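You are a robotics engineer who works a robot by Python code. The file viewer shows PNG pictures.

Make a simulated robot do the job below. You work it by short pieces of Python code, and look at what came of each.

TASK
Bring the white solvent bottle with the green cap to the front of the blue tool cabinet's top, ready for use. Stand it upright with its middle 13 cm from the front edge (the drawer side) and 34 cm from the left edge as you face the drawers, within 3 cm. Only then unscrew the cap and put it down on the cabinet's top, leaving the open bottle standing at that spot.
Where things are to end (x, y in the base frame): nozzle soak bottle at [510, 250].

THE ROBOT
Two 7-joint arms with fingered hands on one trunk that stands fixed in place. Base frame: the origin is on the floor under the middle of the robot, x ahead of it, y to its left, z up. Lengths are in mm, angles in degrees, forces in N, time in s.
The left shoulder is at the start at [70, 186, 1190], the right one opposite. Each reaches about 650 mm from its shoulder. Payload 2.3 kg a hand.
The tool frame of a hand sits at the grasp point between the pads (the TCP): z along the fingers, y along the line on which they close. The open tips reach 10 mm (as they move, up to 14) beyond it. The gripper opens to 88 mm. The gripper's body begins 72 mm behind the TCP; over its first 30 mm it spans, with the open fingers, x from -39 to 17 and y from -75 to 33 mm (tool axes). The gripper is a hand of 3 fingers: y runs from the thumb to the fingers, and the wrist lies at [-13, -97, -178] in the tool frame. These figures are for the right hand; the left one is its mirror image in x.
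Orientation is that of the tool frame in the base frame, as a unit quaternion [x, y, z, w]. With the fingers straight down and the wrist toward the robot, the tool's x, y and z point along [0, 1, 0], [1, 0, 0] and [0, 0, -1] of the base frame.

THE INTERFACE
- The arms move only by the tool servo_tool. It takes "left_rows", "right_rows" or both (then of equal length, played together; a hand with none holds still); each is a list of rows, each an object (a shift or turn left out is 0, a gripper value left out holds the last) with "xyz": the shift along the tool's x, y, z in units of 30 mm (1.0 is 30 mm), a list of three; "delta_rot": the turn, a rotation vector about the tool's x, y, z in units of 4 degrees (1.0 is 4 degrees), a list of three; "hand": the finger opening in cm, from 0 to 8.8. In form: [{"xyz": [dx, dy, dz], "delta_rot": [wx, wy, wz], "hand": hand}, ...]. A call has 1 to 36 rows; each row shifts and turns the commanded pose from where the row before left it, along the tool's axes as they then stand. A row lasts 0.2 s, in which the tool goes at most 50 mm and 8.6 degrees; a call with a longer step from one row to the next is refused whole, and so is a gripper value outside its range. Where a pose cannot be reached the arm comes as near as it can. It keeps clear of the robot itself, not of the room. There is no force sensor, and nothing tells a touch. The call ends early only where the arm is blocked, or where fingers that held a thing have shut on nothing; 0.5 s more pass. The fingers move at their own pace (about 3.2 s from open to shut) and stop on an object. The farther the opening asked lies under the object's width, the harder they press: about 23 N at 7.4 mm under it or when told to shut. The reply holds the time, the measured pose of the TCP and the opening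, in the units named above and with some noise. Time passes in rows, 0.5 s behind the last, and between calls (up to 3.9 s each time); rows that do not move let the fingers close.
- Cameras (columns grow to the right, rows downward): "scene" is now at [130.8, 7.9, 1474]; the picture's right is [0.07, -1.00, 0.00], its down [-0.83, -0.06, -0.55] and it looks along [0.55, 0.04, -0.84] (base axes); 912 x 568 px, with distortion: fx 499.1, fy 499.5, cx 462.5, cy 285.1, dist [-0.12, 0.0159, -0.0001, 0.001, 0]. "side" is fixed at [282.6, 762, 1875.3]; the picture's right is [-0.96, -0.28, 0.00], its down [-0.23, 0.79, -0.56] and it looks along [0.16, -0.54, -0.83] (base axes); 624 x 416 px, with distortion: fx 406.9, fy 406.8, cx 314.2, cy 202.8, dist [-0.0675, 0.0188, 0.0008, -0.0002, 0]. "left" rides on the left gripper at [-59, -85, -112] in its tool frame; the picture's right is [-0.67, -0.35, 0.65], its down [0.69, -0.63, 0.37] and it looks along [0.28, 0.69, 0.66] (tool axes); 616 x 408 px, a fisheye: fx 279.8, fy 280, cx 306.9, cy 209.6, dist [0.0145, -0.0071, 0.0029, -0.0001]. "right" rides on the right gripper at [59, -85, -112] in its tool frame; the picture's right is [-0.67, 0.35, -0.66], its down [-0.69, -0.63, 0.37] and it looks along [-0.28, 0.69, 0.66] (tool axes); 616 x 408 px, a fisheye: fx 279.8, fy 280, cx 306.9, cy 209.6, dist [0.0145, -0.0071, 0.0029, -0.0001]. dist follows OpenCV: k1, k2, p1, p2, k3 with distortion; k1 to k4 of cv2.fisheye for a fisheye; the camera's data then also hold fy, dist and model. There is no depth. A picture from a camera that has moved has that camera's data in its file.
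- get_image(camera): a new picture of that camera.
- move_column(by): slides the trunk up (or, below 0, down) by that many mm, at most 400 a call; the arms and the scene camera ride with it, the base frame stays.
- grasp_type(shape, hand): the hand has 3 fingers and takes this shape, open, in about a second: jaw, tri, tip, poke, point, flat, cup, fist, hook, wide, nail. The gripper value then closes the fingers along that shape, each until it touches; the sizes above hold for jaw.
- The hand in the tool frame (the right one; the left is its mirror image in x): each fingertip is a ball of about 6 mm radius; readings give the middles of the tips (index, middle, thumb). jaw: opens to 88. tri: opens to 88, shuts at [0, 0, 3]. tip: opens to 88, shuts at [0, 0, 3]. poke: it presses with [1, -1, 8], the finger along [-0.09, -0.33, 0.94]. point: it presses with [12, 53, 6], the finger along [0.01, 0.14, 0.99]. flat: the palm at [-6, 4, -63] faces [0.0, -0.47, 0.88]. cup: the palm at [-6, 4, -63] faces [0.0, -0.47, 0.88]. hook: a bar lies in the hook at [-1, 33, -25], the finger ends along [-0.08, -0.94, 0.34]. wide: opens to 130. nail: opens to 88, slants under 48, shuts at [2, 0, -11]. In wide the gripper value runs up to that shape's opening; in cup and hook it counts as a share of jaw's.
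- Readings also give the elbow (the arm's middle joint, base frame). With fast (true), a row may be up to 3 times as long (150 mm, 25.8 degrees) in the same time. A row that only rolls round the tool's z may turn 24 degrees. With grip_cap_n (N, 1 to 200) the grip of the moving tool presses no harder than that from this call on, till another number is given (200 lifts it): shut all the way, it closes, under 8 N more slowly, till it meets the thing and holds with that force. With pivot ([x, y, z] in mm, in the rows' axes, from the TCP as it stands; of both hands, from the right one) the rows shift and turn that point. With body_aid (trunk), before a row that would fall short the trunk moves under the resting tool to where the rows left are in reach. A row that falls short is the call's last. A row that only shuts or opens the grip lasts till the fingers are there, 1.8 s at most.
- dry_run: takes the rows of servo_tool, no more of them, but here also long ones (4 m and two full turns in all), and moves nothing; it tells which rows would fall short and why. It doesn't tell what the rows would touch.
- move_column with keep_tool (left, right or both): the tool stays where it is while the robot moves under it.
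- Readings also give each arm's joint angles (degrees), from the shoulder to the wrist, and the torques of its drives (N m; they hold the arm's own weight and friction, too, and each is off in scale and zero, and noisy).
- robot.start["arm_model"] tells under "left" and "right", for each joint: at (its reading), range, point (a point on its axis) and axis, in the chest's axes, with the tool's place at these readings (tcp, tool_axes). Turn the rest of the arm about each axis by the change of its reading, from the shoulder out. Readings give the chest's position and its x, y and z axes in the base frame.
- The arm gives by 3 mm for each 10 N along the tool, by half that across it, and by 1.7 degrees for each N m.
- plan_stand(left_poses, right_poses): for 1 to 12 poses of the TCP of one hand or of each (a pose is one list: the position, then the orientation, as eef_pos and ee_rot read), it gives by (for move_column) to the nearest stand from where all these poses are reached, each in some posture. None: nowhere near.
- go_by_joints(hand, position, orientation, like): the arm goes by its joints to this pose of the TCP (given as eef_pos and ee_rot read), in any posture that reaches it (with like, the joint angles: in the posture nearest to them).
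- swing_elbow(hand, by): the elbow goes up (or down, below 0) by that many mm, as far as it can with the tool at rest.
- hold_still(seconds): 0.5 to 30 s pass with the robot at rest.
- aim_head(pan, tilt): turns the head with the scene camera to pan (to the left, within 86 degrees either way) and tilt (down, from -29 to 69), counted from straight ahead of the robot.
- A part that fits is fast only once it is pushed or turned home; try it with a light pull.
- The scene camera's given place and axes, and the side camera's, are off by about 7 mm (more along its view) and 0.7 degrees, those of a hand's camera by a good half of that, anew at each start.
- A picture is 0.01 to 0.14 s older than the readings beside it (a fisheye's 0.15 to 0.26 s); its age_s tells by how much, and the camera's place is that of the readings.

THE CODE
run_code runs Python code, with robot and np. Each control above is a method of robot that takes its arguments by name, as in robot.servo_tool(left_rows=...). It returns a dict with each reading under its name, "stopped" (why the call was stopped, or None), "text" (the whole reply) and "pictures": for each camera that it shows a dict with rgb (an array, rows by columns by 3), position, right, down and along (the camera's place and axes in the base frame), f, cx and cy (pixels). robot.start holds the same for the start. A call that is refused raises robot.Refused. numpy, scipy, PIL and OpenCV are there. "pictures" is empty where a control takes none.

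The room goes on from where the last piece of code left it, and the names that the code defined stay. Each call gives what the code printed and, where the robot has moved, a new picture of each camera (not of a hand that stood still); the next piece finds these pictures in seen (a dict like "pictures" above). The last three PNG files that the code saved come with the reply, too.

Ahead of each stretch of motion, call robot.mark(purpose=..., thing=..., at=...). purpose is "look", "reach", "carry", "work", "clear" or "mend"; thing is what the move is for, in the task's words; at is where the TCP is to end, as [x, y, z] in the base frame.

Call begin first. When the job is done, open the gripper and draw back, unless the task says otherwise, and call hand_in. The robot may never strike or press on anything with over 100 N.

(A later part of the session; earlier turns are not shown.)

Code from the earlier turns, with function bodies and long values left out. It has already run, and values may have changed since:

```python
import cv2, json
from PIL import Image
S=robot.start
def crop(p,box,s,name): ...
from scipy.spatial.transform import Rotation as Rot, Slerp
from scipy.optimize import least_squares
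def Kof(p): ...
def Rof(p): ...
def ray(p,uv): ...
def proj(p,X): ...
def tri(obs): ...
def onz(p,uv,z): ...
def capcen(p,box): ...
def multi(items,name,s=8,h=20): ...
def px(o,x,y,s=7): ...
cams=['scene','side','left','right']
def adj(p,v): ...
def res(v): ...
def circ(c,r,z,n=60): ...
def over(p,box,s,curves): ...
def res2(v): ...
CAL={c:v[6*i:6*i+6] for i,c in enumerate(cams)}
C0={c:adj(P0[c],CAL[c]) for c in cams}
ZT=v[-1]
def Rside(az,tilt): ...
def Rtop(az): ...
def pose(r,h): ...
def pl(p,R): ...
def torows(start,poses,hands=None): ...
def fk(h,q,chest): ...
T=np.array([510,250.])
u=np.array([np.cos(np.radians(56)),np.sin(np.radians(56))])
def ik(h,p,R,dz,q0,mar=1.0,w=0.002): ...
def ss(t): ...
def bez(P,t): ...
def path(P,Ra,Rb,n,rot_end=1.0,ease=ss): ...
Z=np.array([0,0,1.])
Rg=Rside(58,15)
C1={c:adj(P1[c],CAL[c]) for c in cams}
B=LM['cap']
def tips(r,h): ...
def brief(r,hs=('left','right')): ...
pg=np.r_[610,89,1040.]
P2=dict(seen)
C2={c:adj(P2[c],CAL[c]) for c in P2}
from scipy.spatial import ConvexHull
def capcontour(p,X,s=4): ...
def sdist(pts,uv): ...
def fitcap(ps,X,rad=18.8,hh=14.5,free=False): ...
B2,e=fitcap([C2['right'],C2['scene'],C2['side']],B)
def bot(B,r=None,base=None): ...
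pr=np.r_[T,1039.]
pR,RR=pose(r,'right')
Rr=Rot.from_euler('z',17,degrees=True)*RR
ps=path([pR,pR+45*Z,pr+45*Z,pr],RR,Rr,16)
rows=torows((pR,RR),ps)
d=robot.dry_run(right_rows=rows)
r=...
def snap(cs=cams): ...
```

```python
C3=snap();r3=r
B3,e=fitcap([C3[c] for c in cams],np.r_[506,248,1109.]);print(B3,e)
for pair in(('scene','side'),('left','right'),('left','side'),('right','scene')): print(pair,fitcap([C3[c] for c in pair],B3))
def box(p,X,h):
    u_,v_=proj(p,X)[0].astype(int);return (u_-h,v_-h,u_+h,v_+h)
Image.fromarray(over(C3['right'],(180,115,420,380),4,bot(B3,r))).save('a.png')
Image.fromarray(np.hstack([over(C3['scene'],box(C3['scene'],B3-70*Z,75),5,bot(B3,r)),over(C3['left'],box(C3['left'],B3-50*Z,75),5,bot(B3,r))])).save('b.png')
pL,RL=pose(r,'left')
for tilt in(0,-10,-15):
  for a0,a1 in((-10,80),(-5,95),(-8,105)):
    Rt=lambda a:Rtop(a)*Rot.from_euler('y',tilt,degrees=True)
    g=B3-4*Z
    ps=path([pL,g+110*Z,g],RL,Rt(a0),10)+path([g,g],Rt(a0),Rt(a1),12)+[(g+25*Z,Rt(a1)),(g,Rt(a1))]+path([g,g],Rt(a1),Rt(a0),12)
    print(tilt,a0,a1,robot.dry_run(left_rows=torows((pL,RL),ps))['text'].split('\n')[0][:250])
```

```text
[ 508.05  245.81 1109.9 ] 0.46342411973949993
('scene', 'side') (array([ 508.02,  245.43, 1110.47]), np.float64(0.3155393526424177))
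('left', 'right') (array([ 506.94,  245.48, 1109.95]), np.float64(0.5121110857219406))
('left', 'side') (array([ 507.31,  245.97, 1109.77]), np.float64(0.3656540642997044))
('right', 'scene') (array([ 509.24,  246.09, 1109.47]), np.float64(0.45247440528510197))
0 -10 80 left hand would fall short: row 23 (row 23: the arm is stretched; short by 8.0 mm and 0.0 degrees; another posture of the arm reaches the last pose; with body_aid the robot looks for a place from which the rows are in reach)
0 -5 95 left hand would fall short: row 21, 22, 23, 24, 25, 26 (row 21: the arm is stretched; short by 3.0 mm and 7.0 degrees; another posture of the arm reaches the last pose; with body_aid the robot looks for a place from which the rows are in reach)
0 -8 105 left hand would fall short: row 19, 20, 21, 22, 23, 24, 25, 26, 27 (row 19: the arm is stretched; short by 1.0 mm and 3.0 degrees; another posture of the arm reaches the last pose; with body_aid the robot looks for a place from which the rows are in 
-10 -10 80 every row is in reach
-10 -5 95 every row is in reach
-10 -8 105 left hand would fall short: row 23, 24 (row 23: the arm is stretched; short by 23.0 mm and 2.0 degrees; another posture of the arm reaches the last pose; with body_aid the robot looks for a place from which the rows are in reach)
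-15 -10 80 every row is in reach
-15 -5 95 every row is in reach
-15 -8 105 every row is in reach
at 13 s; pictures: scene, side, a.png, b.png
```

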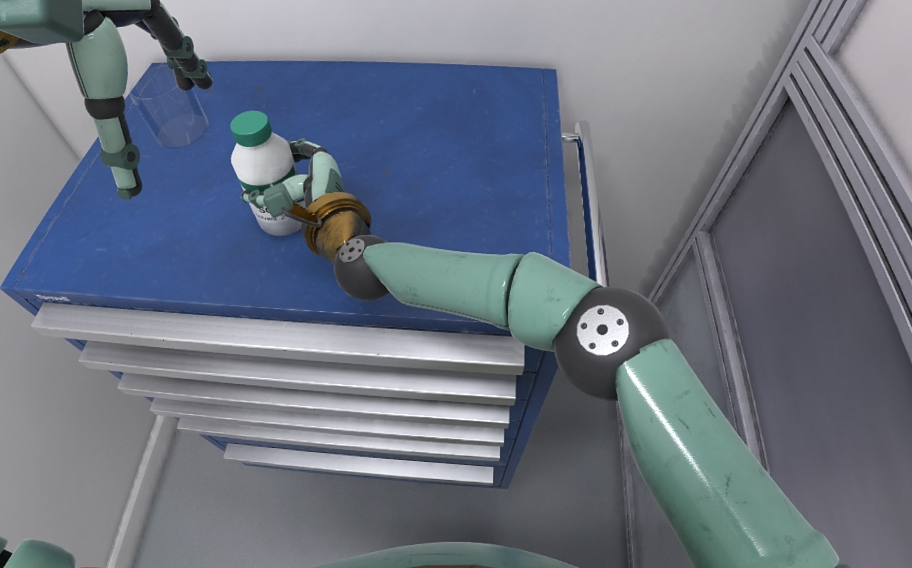

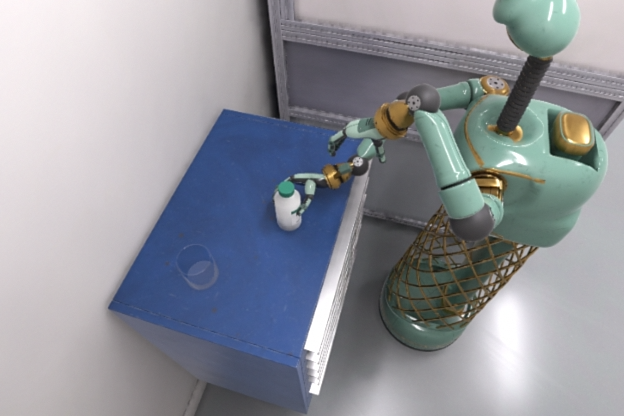

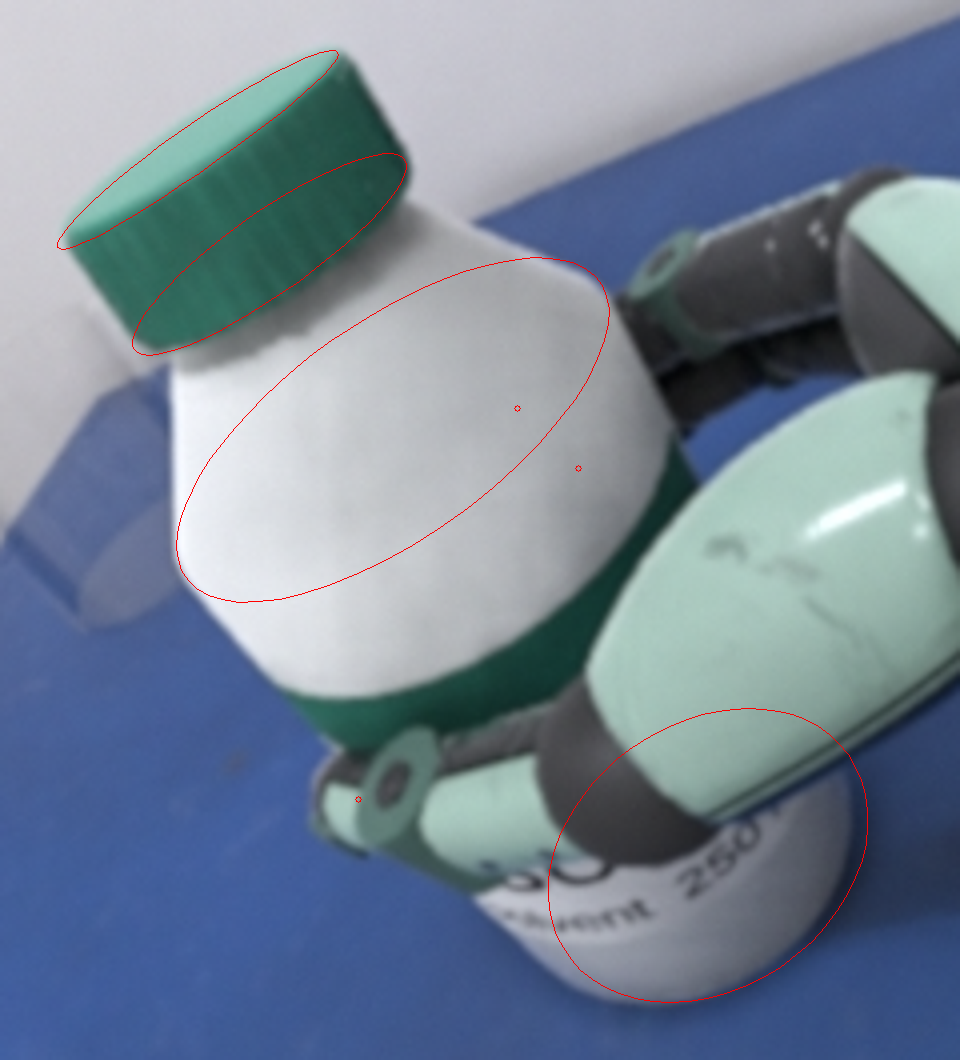

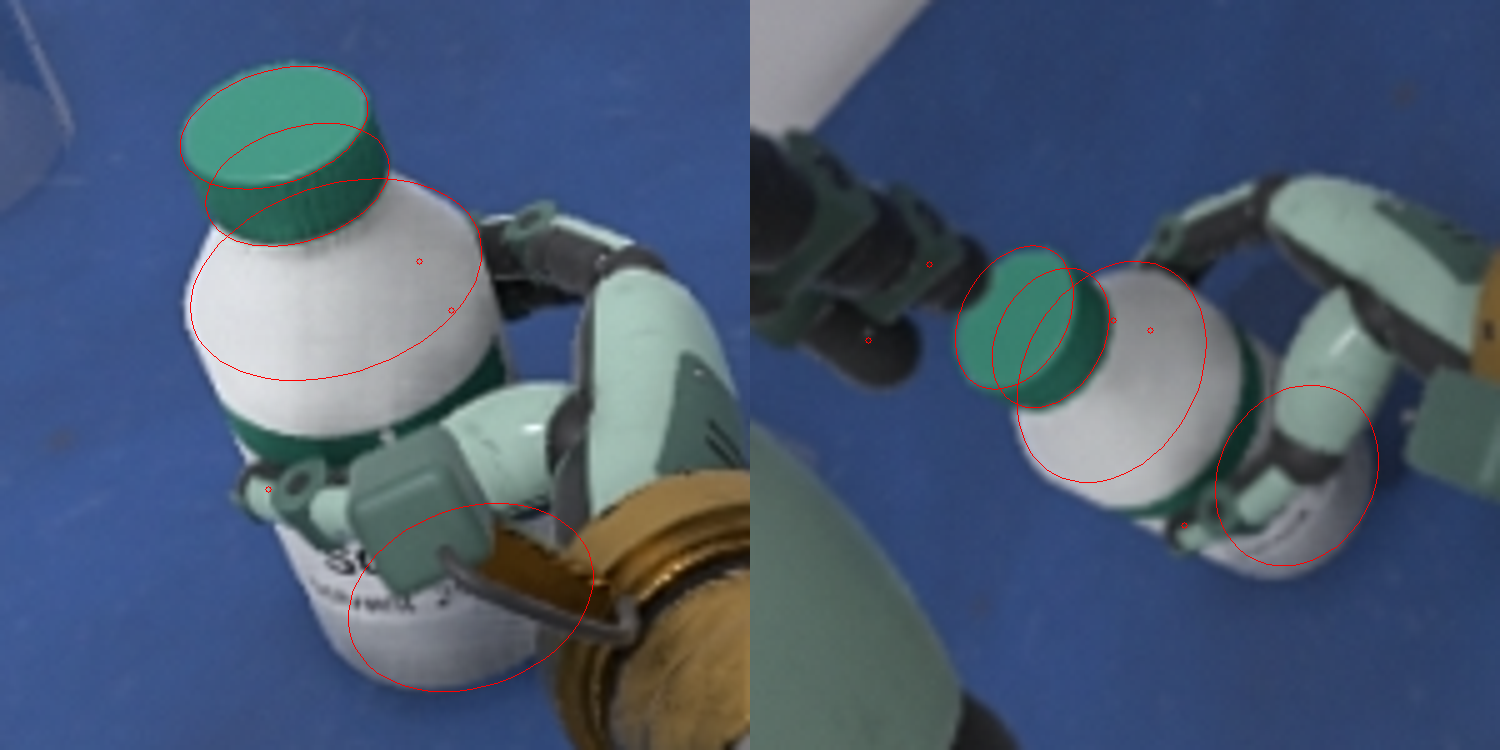

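```python
TILT=-13
def Rt(a): return Rtop(a)*Rot.from_euler('y',TILT,degrees=True)
GC=np.array([1.3,-0.3,3.0])   # point of the left tool that lies on the cap's axis
def gpose(Bc,a,dz=0): return (Bc+(dz-7.3)*Z-Rt(a).apply(GC),Rt(a))
A0,A1=-7,98
g,Rq=gpose(np.r_[507.5,246.5,1109.3],A0)
robot.mark(purpose='carry',thing='white solvent bottle with the green cap',at=[float(x) for x in pr])
r=robot.servo_tool(right_rows=[{'hand':7.0}]);brief(r,['right'])
robot.mark(purpose='reach',thing='green cap',at=[float(x) for x in g])
pL,RL=pose(r,'left')
ps=path([pL,g+105*Z,g+28*Z],RL,Rq,10)
r=robot.servo_tool(left_rows=torows((pL,RL),ps,np.linspace(8.5,5.8,10)));brief(r);print(g+28*Z)
C4=snap();r4=r
B4,e=fitcap([C4[c] for c in cams],B3);print(B4,e)
Image.fromarray(over(C4['right'],(100,20,420,380),3,bot(B4,r))).save('a.png')
Image.fromarray(np.hstack([over(C4['scene'],box(C4['scene'],B4-40*Z,90),4,bot(B4,r)),over(C4['left'],box(C4['left'],B4,120),3,bot(B4,r))])).save('b.png')
```

```text
t 14.4 stopped None chest [5.2, 4.1, 1130.0]
right [ 508.1  249.9 1040.7] yaz -15.4 yel 0.1 zel -14.7 w 70.0 [[5.2, 41.4, 3.4], [-10.6, 41.5, 2.4], [0.3, -42.4, 2.3]] 
   q [93.8, -22.2, 64.9, 52.0, 12.6, 32.9, 7.1] tq [6.3, 0.21, 2.16, -0.63, -0.27, 0.27, 0.02]
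t 17.6 stopped None chest [5.4, 3.8, 1131.0]
left [ 506.3  245.3 1134.2] yaz -7.1 yel -0.1 zel -77.4 w 60.4 [[-5.2, 34.7, 3.2], [9.2, 34.7, 2.9], [-0.2, -35.6, 3.0]] 
   q [128.5, 45.6, 69.0, 62.4, 115.2, 70.2, -167.7] tq [5.57, -2.11, 2.36, -0.66, 0.05, -0.37, 0.1]
right [ 508.1  250.1 1040.6] yaz -15.4 yel 0.1 zel -14.7 w 69.0 [[5.2, 41.4, 3.4], [-10.6, 41.5, 2.4], [-0.3, -40.6, 2.7]] 
   q [93.9, -22.0, 65.0, 52.6, 12.5, 33.3, 7.2] tq [6.36, 0.56, 2.15, -0.96, -0.25, 0.18, 0.01]
[ 507.73  245.88 1133.22]
[ 508.64  246.9  1108.56] 0.7313790329617547
at 18 s; pictures: scene, right, left, side, a.png, b.png
```

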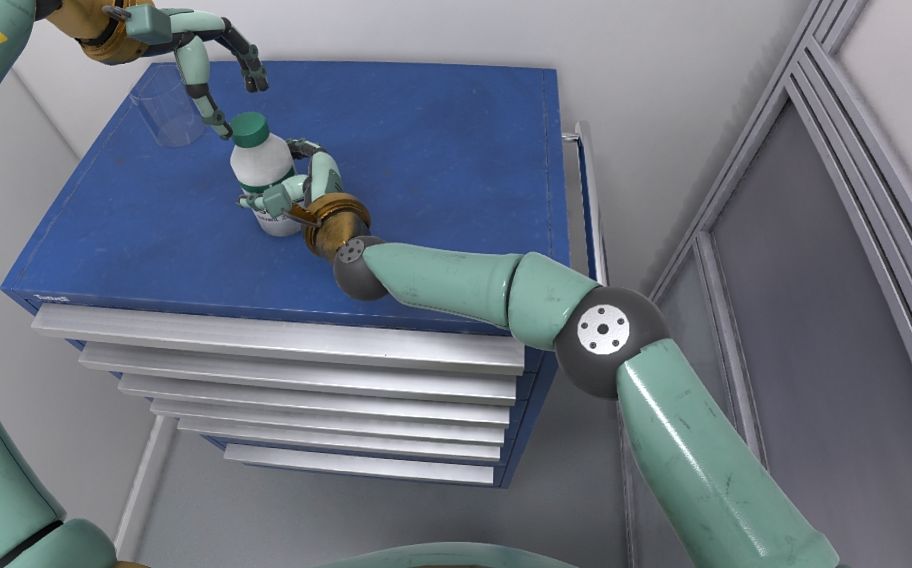

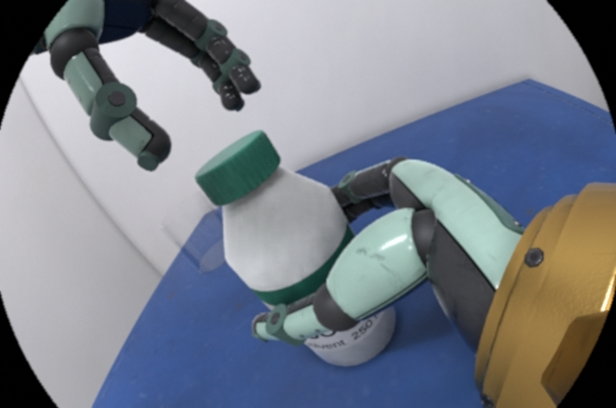

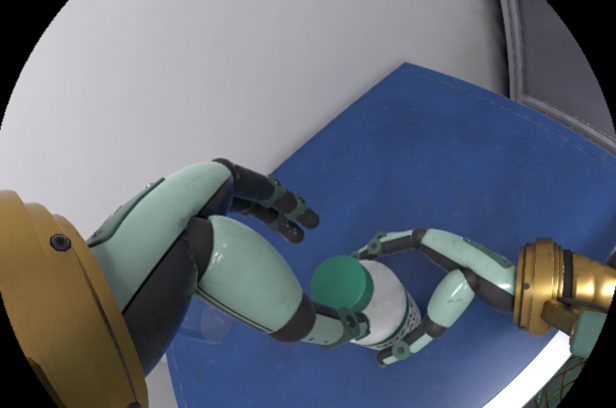

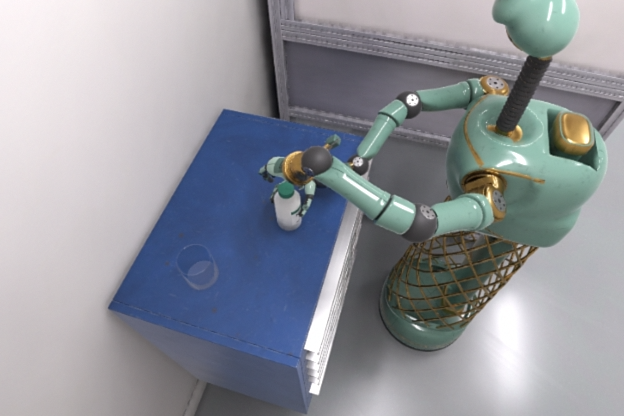

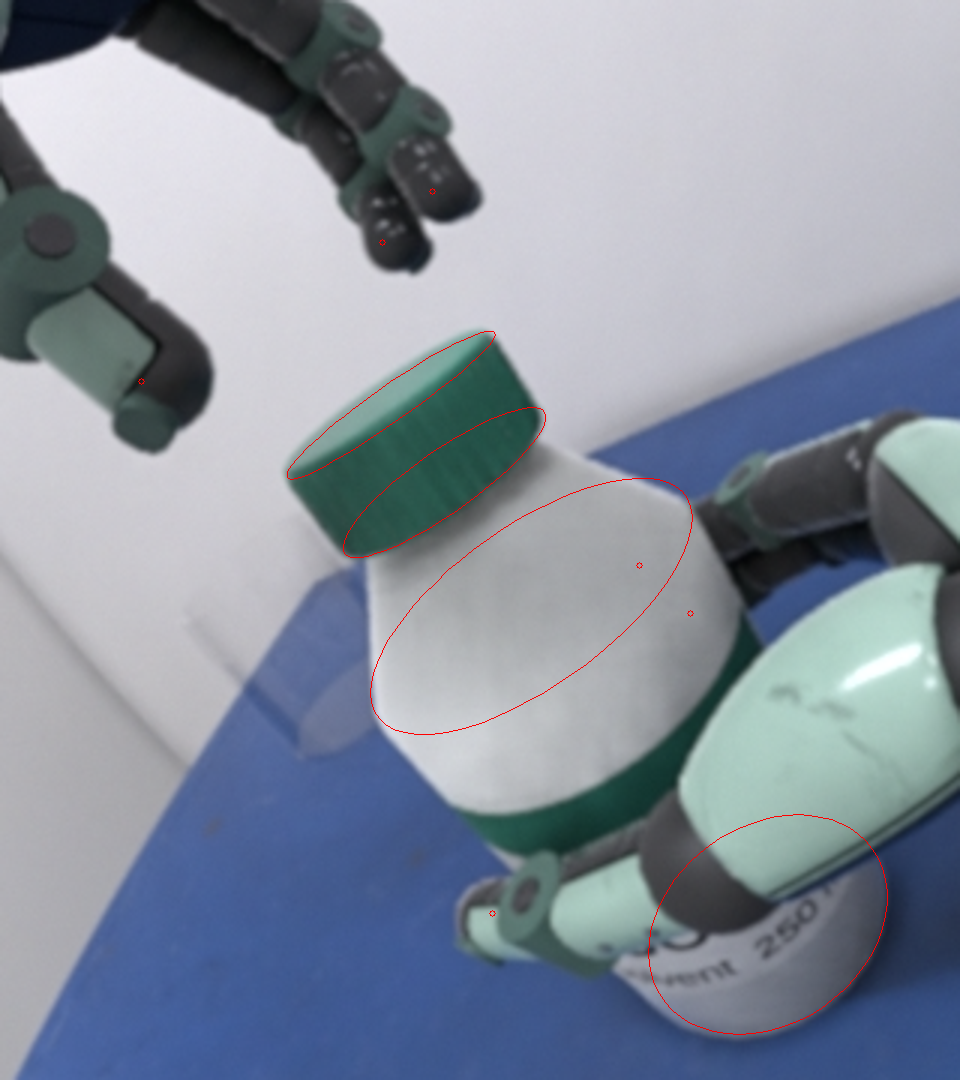

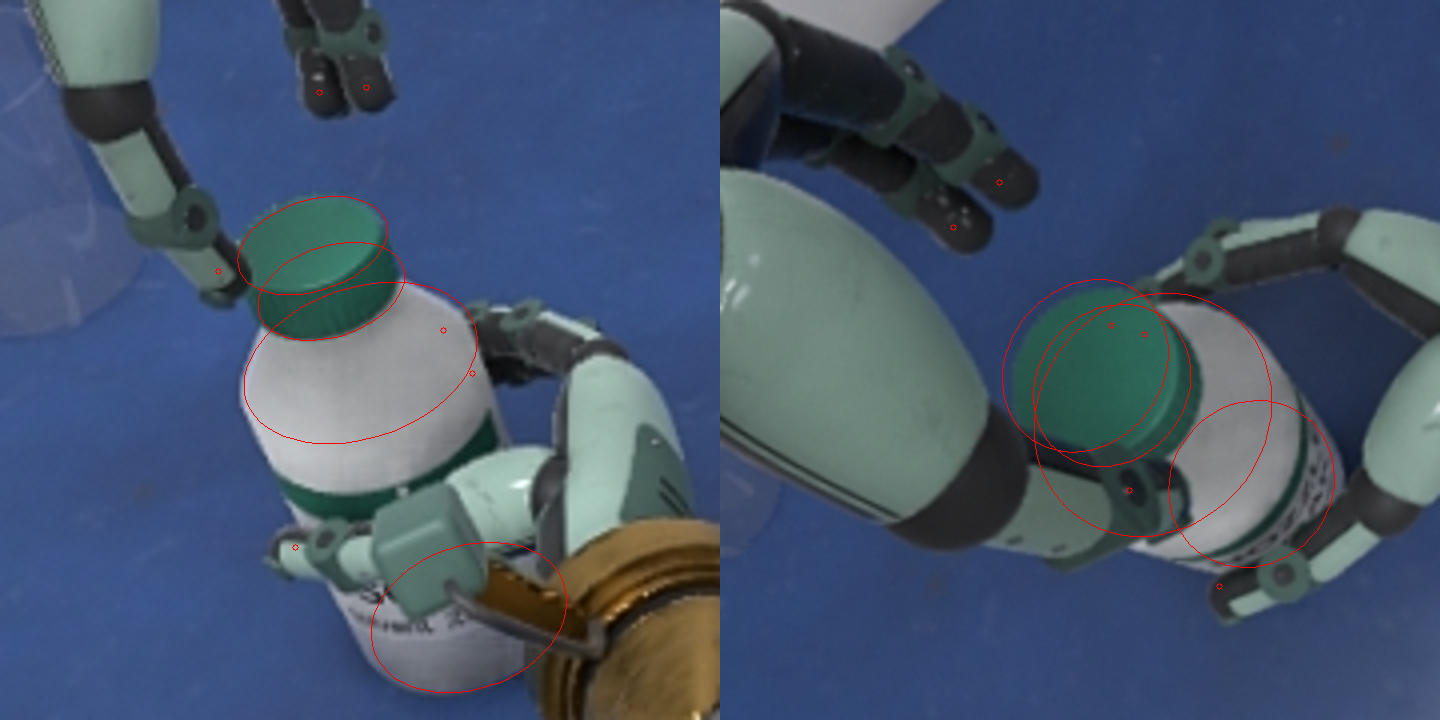

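```python
Bc=np.r_[508,246.3,1109.0]
g,Rq=gpose(Bc,A0,0.5)
robot.mark(purpose='reach',thing='green cap',at=[float(x) for x in g])
pL,RL=pose(r,'left')
lr=torows((pL,RL),path([pL,g],RL,Rq,5),[5.8,5.8,5.5,5.2,4.9])
r=robot.servo_tool(left_rows=lr+[{'hand':2.2}],right_rows=[{'hand':4.4}]*6);brief(r);print(g)
def look(Bq,fit=('scene','right','side')):
    C=snap()
    try: Bq,e=fitcap([C[c] for c in fit],Bq);print('cap',Bq,round(e,2))
    except Exception as ex: print(ex)
    Image.fromarray(np.hstack([over(C['right'],(150,70,420,380),3,[]),over(C['right'],(170,80,325,235),6,bot(Bq,r)[:2]+tips(r,'left'))])).save('a.png')
    Image.fromarray(np.hstack([over(C['scene'],box(C['scene'],Bc-50*Z,90),4,[]),over(C['left'],box(C['left'],Bq,90),4,bot(Bq,r)[:2])])).save('b.png')
    return C,Bq
C5,B5=look(Bc)
```

```text
t 20.2 stopped None chest [5.8, 4.2, 1130.9]
left [ 508.6  246.7 1106.4] yaz -7.0 yel 0.3 zel -76.7 w 26.1 [[-6.1, 19.6, 3.7], [9.7, 21.0, 3.1], [0.5, -21.9, 2.2]] 
   q [125.9, 49.1, 68.1, 68.4, 113.4, 64.6, -166.0] tq [5.88, -3.06, 2.96, -0.97, 0.12, -0.41, 0.11]
right [ 508.5  250.2 1040.3] yaz -15.4 yel -0.1 zel -14.7 w 51.5 [[5.2, 32.8, 3.9], [-9.6, 33.7, 3.0], [-0.1, -32.5, 2.7]] 
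   q [94.0, -21.9, 65.0, 52.8, 12.5, 33.4, 7.2] tq [6.7, 0.03, 2.37, -0.73, -0.43, 0.27, 0.03]
[ 508.23  245.68 1105.42]
cap [ 508.14  246.26 1109.8 ] 0.71
at 20 s; pictures: scene, right, left, side, a.png, b.png
```

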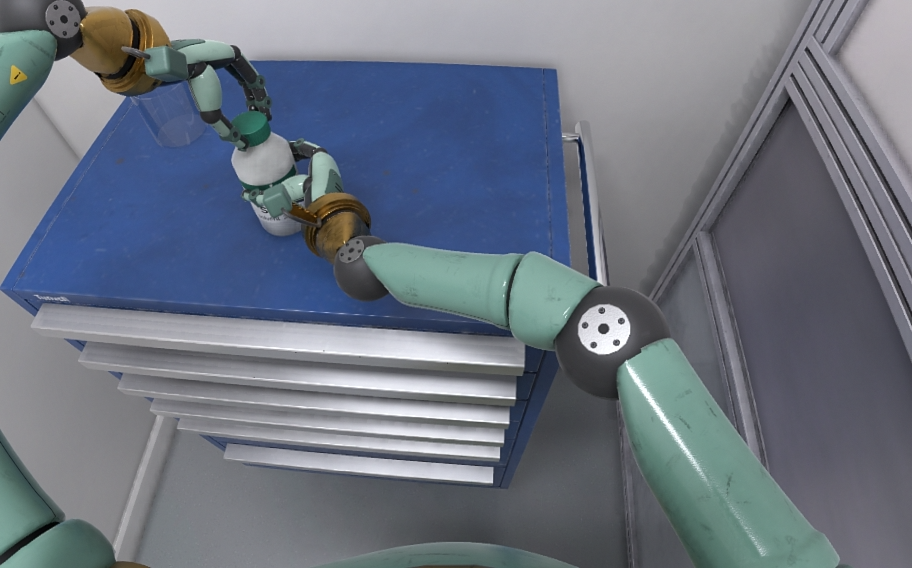

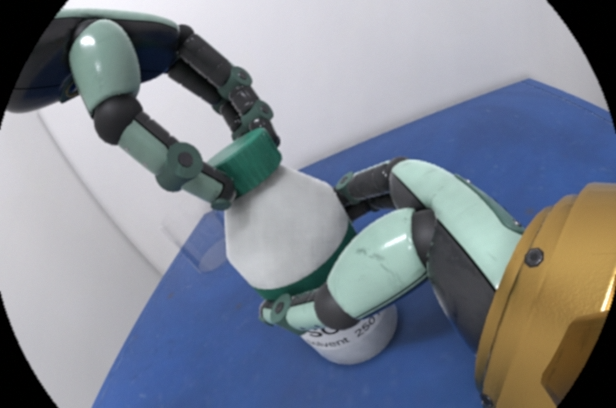

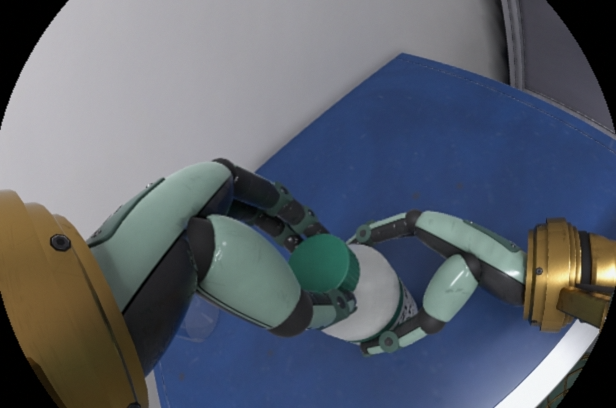

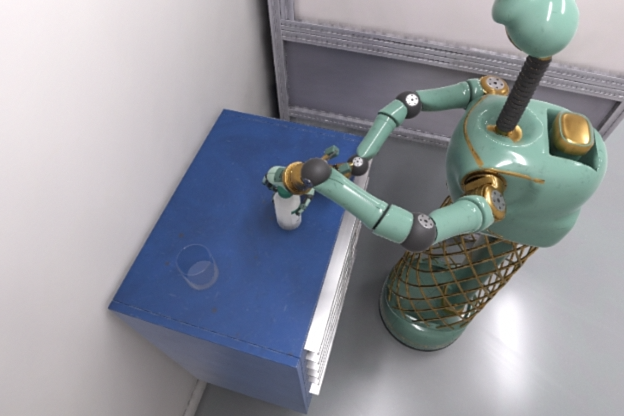

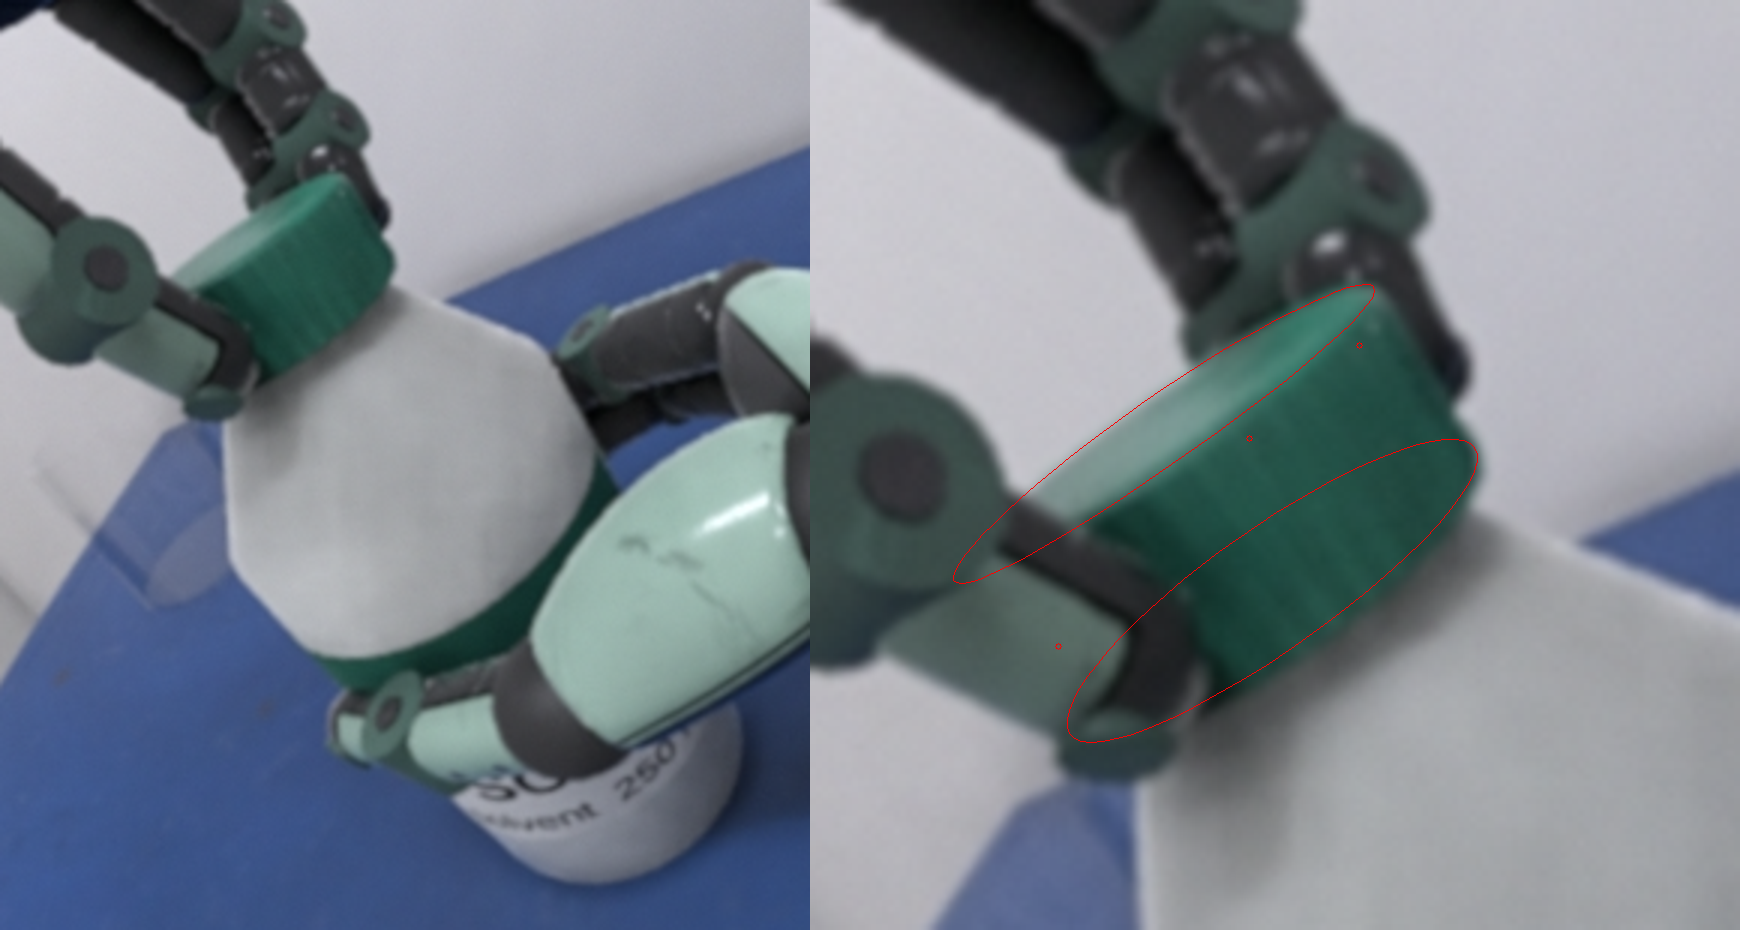

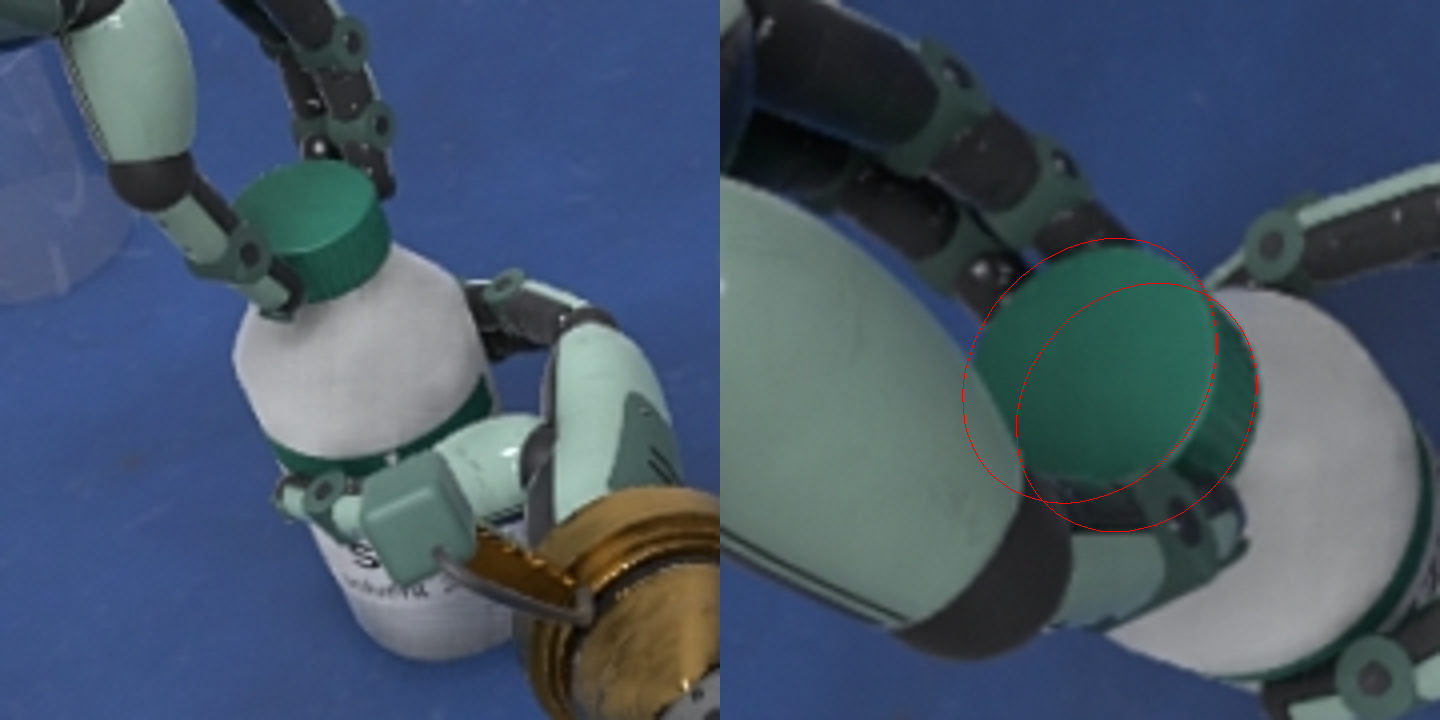

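```python
def prof(n):
    w=np.ones(n);w[0]=w[-1]=0.45;w[1]=w[-2]=0.85;return np.cumsum(w)/w.sum()
def turn(p,R,c,ang,n,rise=0):
    out=[]
    for s in prof(n):
        Q=Rot.from_euler('z',ang*s,degrees=True);out.append((c+Q.apply(p-c)+rise*s*Z,Q*R))
    return out
Bc=np.r_[508.3,246.5,1109.0]
pL,RL=pose(r,'left')
ps=turn(pL,RL,Bc,105,15,0.8)
rows=torows((pL,RL),ps,[1.6]*15)
d=robot.dry_run(left_rows=rows);print(d['text'])
if d['text'].startswith('every'):
    robot.mark(purpose='work',thing='green cap',at=[float(x) for x in ps[-1][0]])
    r=robot.servo_tool(left_rows=rows);brief(r);print(ps[-1][0])
    C6,B6=look(Bc)
```

```text
every row is in reach
left fingertips at the last pose, as now bent (base frame): [[511.0, 266.0, 1106.0], [497.0, 265.0, 1102.0], [511.0, 224.0, 1105.0]]
t 23.7 stopped None chest [7.9, 2.0, 1129.0]
left [ 508.9  245.1 1107.3] yaz 98.0 yel 0.6 zel -76.7 w 24.5 [[-7.1, 19.1, 4.5], [10.3, 21.5, 3.5], [-1.0, -21.4, 1.9]] 
   q [126.1, 10.1, 47.1, 47.1, 99.4, 101.6, -58.4] tq [7.17, -0.42, 1.35, -1.74, -0.48, -0.25, 0.19]
right [ 508.4  249.1 1039.8] yaz -15.0 yel 0.1 zel -14.8 w 50.4 [[4.8, 33.0, 3.8], [-9.4, 33.8, 4.2], [-0.3, -34.0, 2.3]] 
   q [94.0, -22.0, 64.9, 52.6, 12.4, 33.2, 7.2] tq [5.75, -0.97, 2.08, -0.55, -0.19, -0.16, -0.06]
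[ 508.03  246.74 1107.2 ]
max() iterable argument is empty
at 24 s; pictures: scene, left, side, a.png, b.png
```

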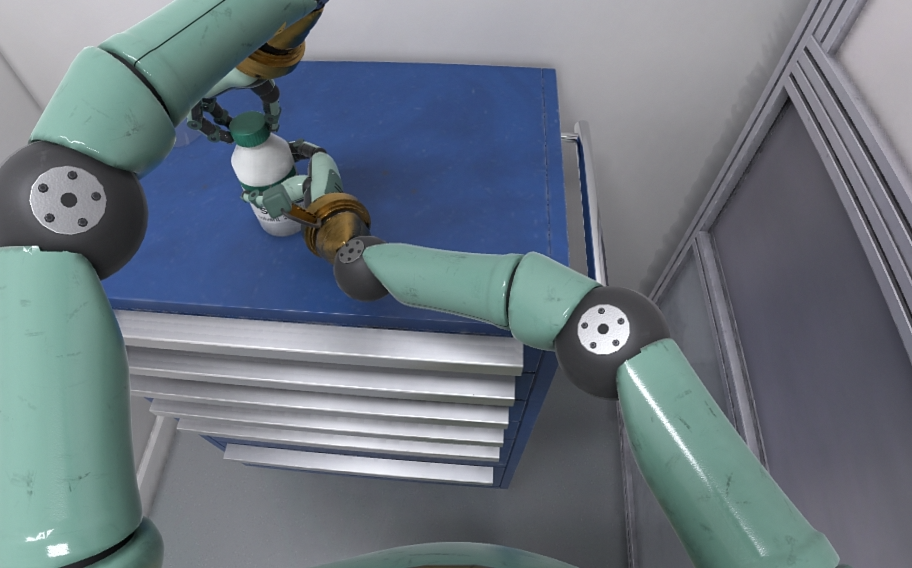

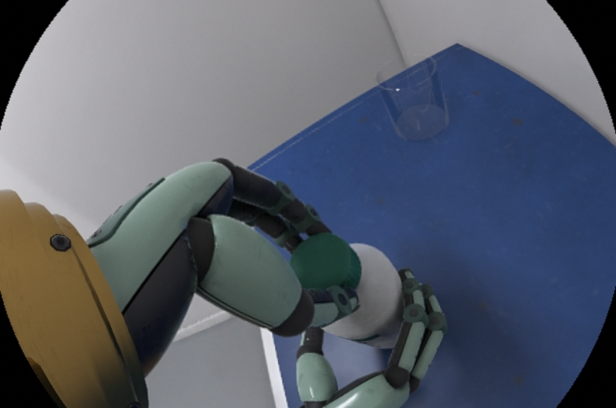

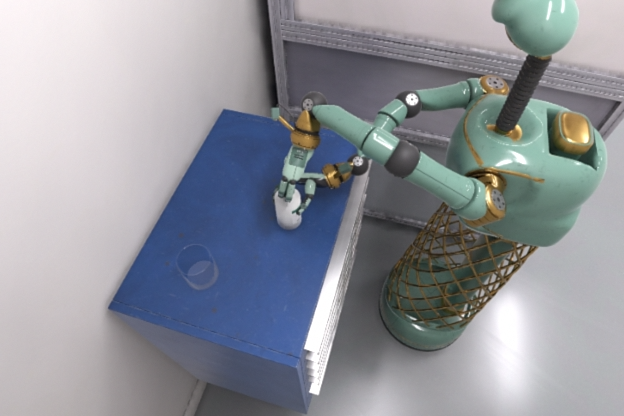

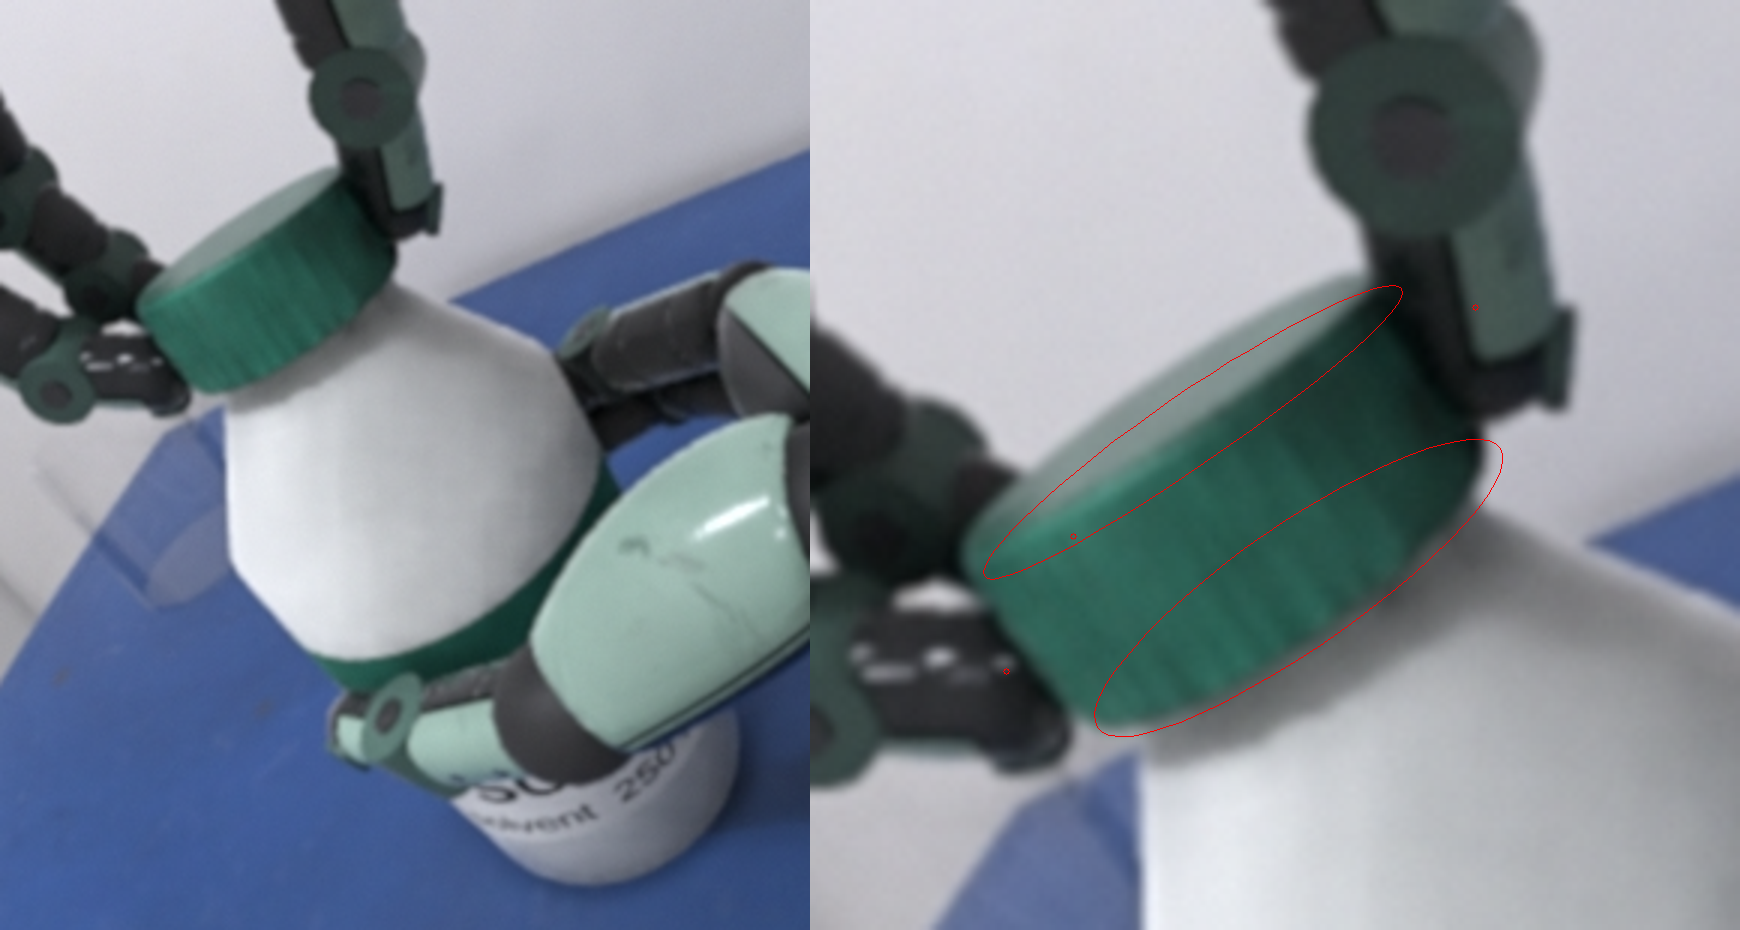

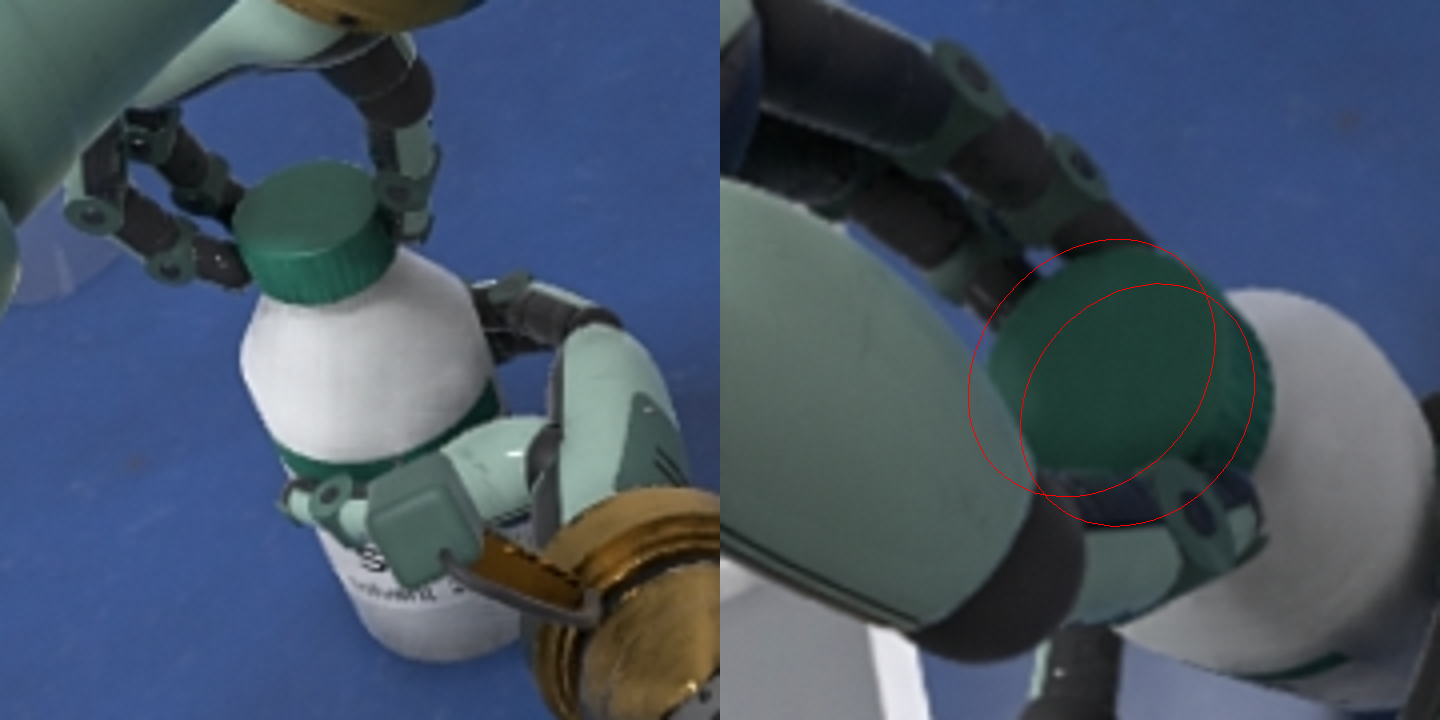

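```python
from scipy.ndimage import map_coordinates
REF=C5['right']
def unwrap(p):
    a0=np.degrees(np.arctan2(*(REF['position'][:2]-Bc[:2])[::-1]))
    an=np.radians(a0+np.linspace(-70,70,281));zs=np.arange(1122,1082,-0.1)
    A,Zs=np.meshgrid(an,zs);X=np.c_[508.6+18.6*np.cos(A).ravel(),246.2+18.6*np.sin(A).ravel(),Zs.ravel()]
    uv=proj(REF,X);im=np.stack([map_coordinates(p['rgb'][...,k].astype(float),[uv[:,1],uv[:,0]],order=3) for k in range(3)],-1).reshape(len(zs),len(an),3)
    g=(im[...,1]-im[...,0])[:,140:200].mean(1);th=0.5*np.median(g[g>20]);i=np.nonzero(g>th)[0]
    return im.clip(0,255).astype(np.uint8),(round(zs[i[0]],1),round(zs[i[-1]],1))
HIST=[C5,C6]
def hist():
    us=[unwrap(C['right']) for C in HIST];print([tuple(map(float,u_[1])) for u_ in us]);Image.fromarray(np.hstack([u_[0] for u_ in us[-6:]])).save('c.png')
hist()
```

```text
[(1113.6, 1094.3), (1111.0, 1094.8)]
at 24 s; pictures: c.png
```

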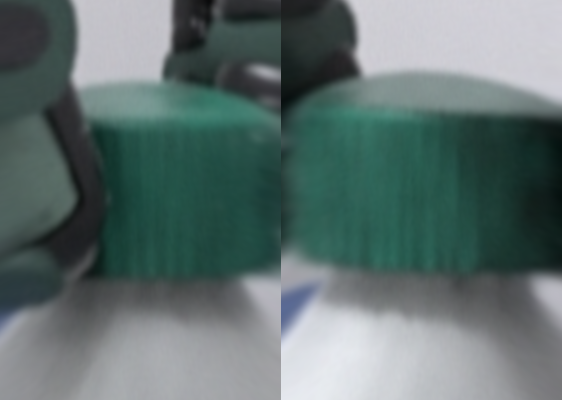

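```python
def stroke(dz):
    global r
    pL,RL=pose(r,'left');g,Rq=gpose(Bc,A0,dz)
    sl=Slerp([0,1],Rot.concatenate([RL,Rq]));c0=pL+RL.apply(GC);c1=g+Rq.apply(GC)
    back=[((1-s)*c0+s*c1-sl(min(s,1)).apply(GC),sl(min(s,1))) for s in prof(14)]
    rows=[{'hand':5.2}]+torows((pL,RL),back,[5.2]*13+[4.6])+[{'hand':2.0}]
    d=robot.dry_run(left_rows=rows+torows((g,Rq),turn(g,Rq,Bc,105,14,0.9)))
    if not d['text'].startswith('every'): print(d['text']);return False
    robot.mark(purpose='work',thing='green cap',at=[float(x) for x in g])
    r=robot.servo_tool(left_rows=rows);brief(r,['left']);print(g)
    pL,RL=pose(r,'left')
    if r['stopped'] or not 22.5<r['left_width']<33 or np.linalg.norm(pL-g)>4: return False
    r=robot.servo_tool(left_rows=torows((pL,RL),turn(pL,RL,pL+RL.apply(GC),105,14,0.9)));brief(r)
    return True
print(stroke(1.5))
C7,B7=look(Bc,('scene','right'));HIST.append(C7);hist()
```

```text
t 28.9 stopped None chest [5.6, 4.2, 1131.3]
left [ 507.8  246.7 1106.2] yaz -6.9 yel -0.1 zel -76.7 w 29.6 [[-5.5, 22.0, 2.7], [10.3, 22.0, 2.7], [-0.4, -20.6, 2.3]] 
   q [126.4, 49.0, 67.2, 68.3, 114.0, 64.8, -165.9] tq [5.56, -3.05, 3.03, -1.23, 0.16, -0.33, 0.05]
[ 508.53  245.88 1106.42]
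t 32.7 stopped None chest [7.0, 3.1, 1130.5]
left [ 509.3  245.6 1108.3] yaz 98.1 yel -0.0 zel -76.8 w 27.3 [[-5.4, 20.7, 3.1], [10.3, 21.1, 2.3], [-0.4, -20.6, 2.3]] 
   q [126.6, 10.4, 46.2, 47.3, 100.5, 101.1, -58.7] tq [7.43, 0.67, 0.71, -1.84, -0.86, 0.17, 0.16]
right [ 508.2  249.8 1040.3] yaz -15.0 yel 0.2 zel -14.8 w 50.9 [[5.4, 33.4, 4.0], [-9.4, 33.8, 4.2], [1.4, -33.0, 2.0]] 
   q [93.9, -22.1, 64.9, 52.6, 12.2, 33.3, 7.2] tq [6.4, 1.12, 1.81, -1.24, 0.04, 0.54, 0.04]
True
cap [ 509.4   249.78 1110.33] 1.12
[(1113.6, 1094.3), (1111.0, 1094.8), (1112.7, 1096.5)]
at 33 s; pictures: scene, side, a.png, b.png, c.png
```

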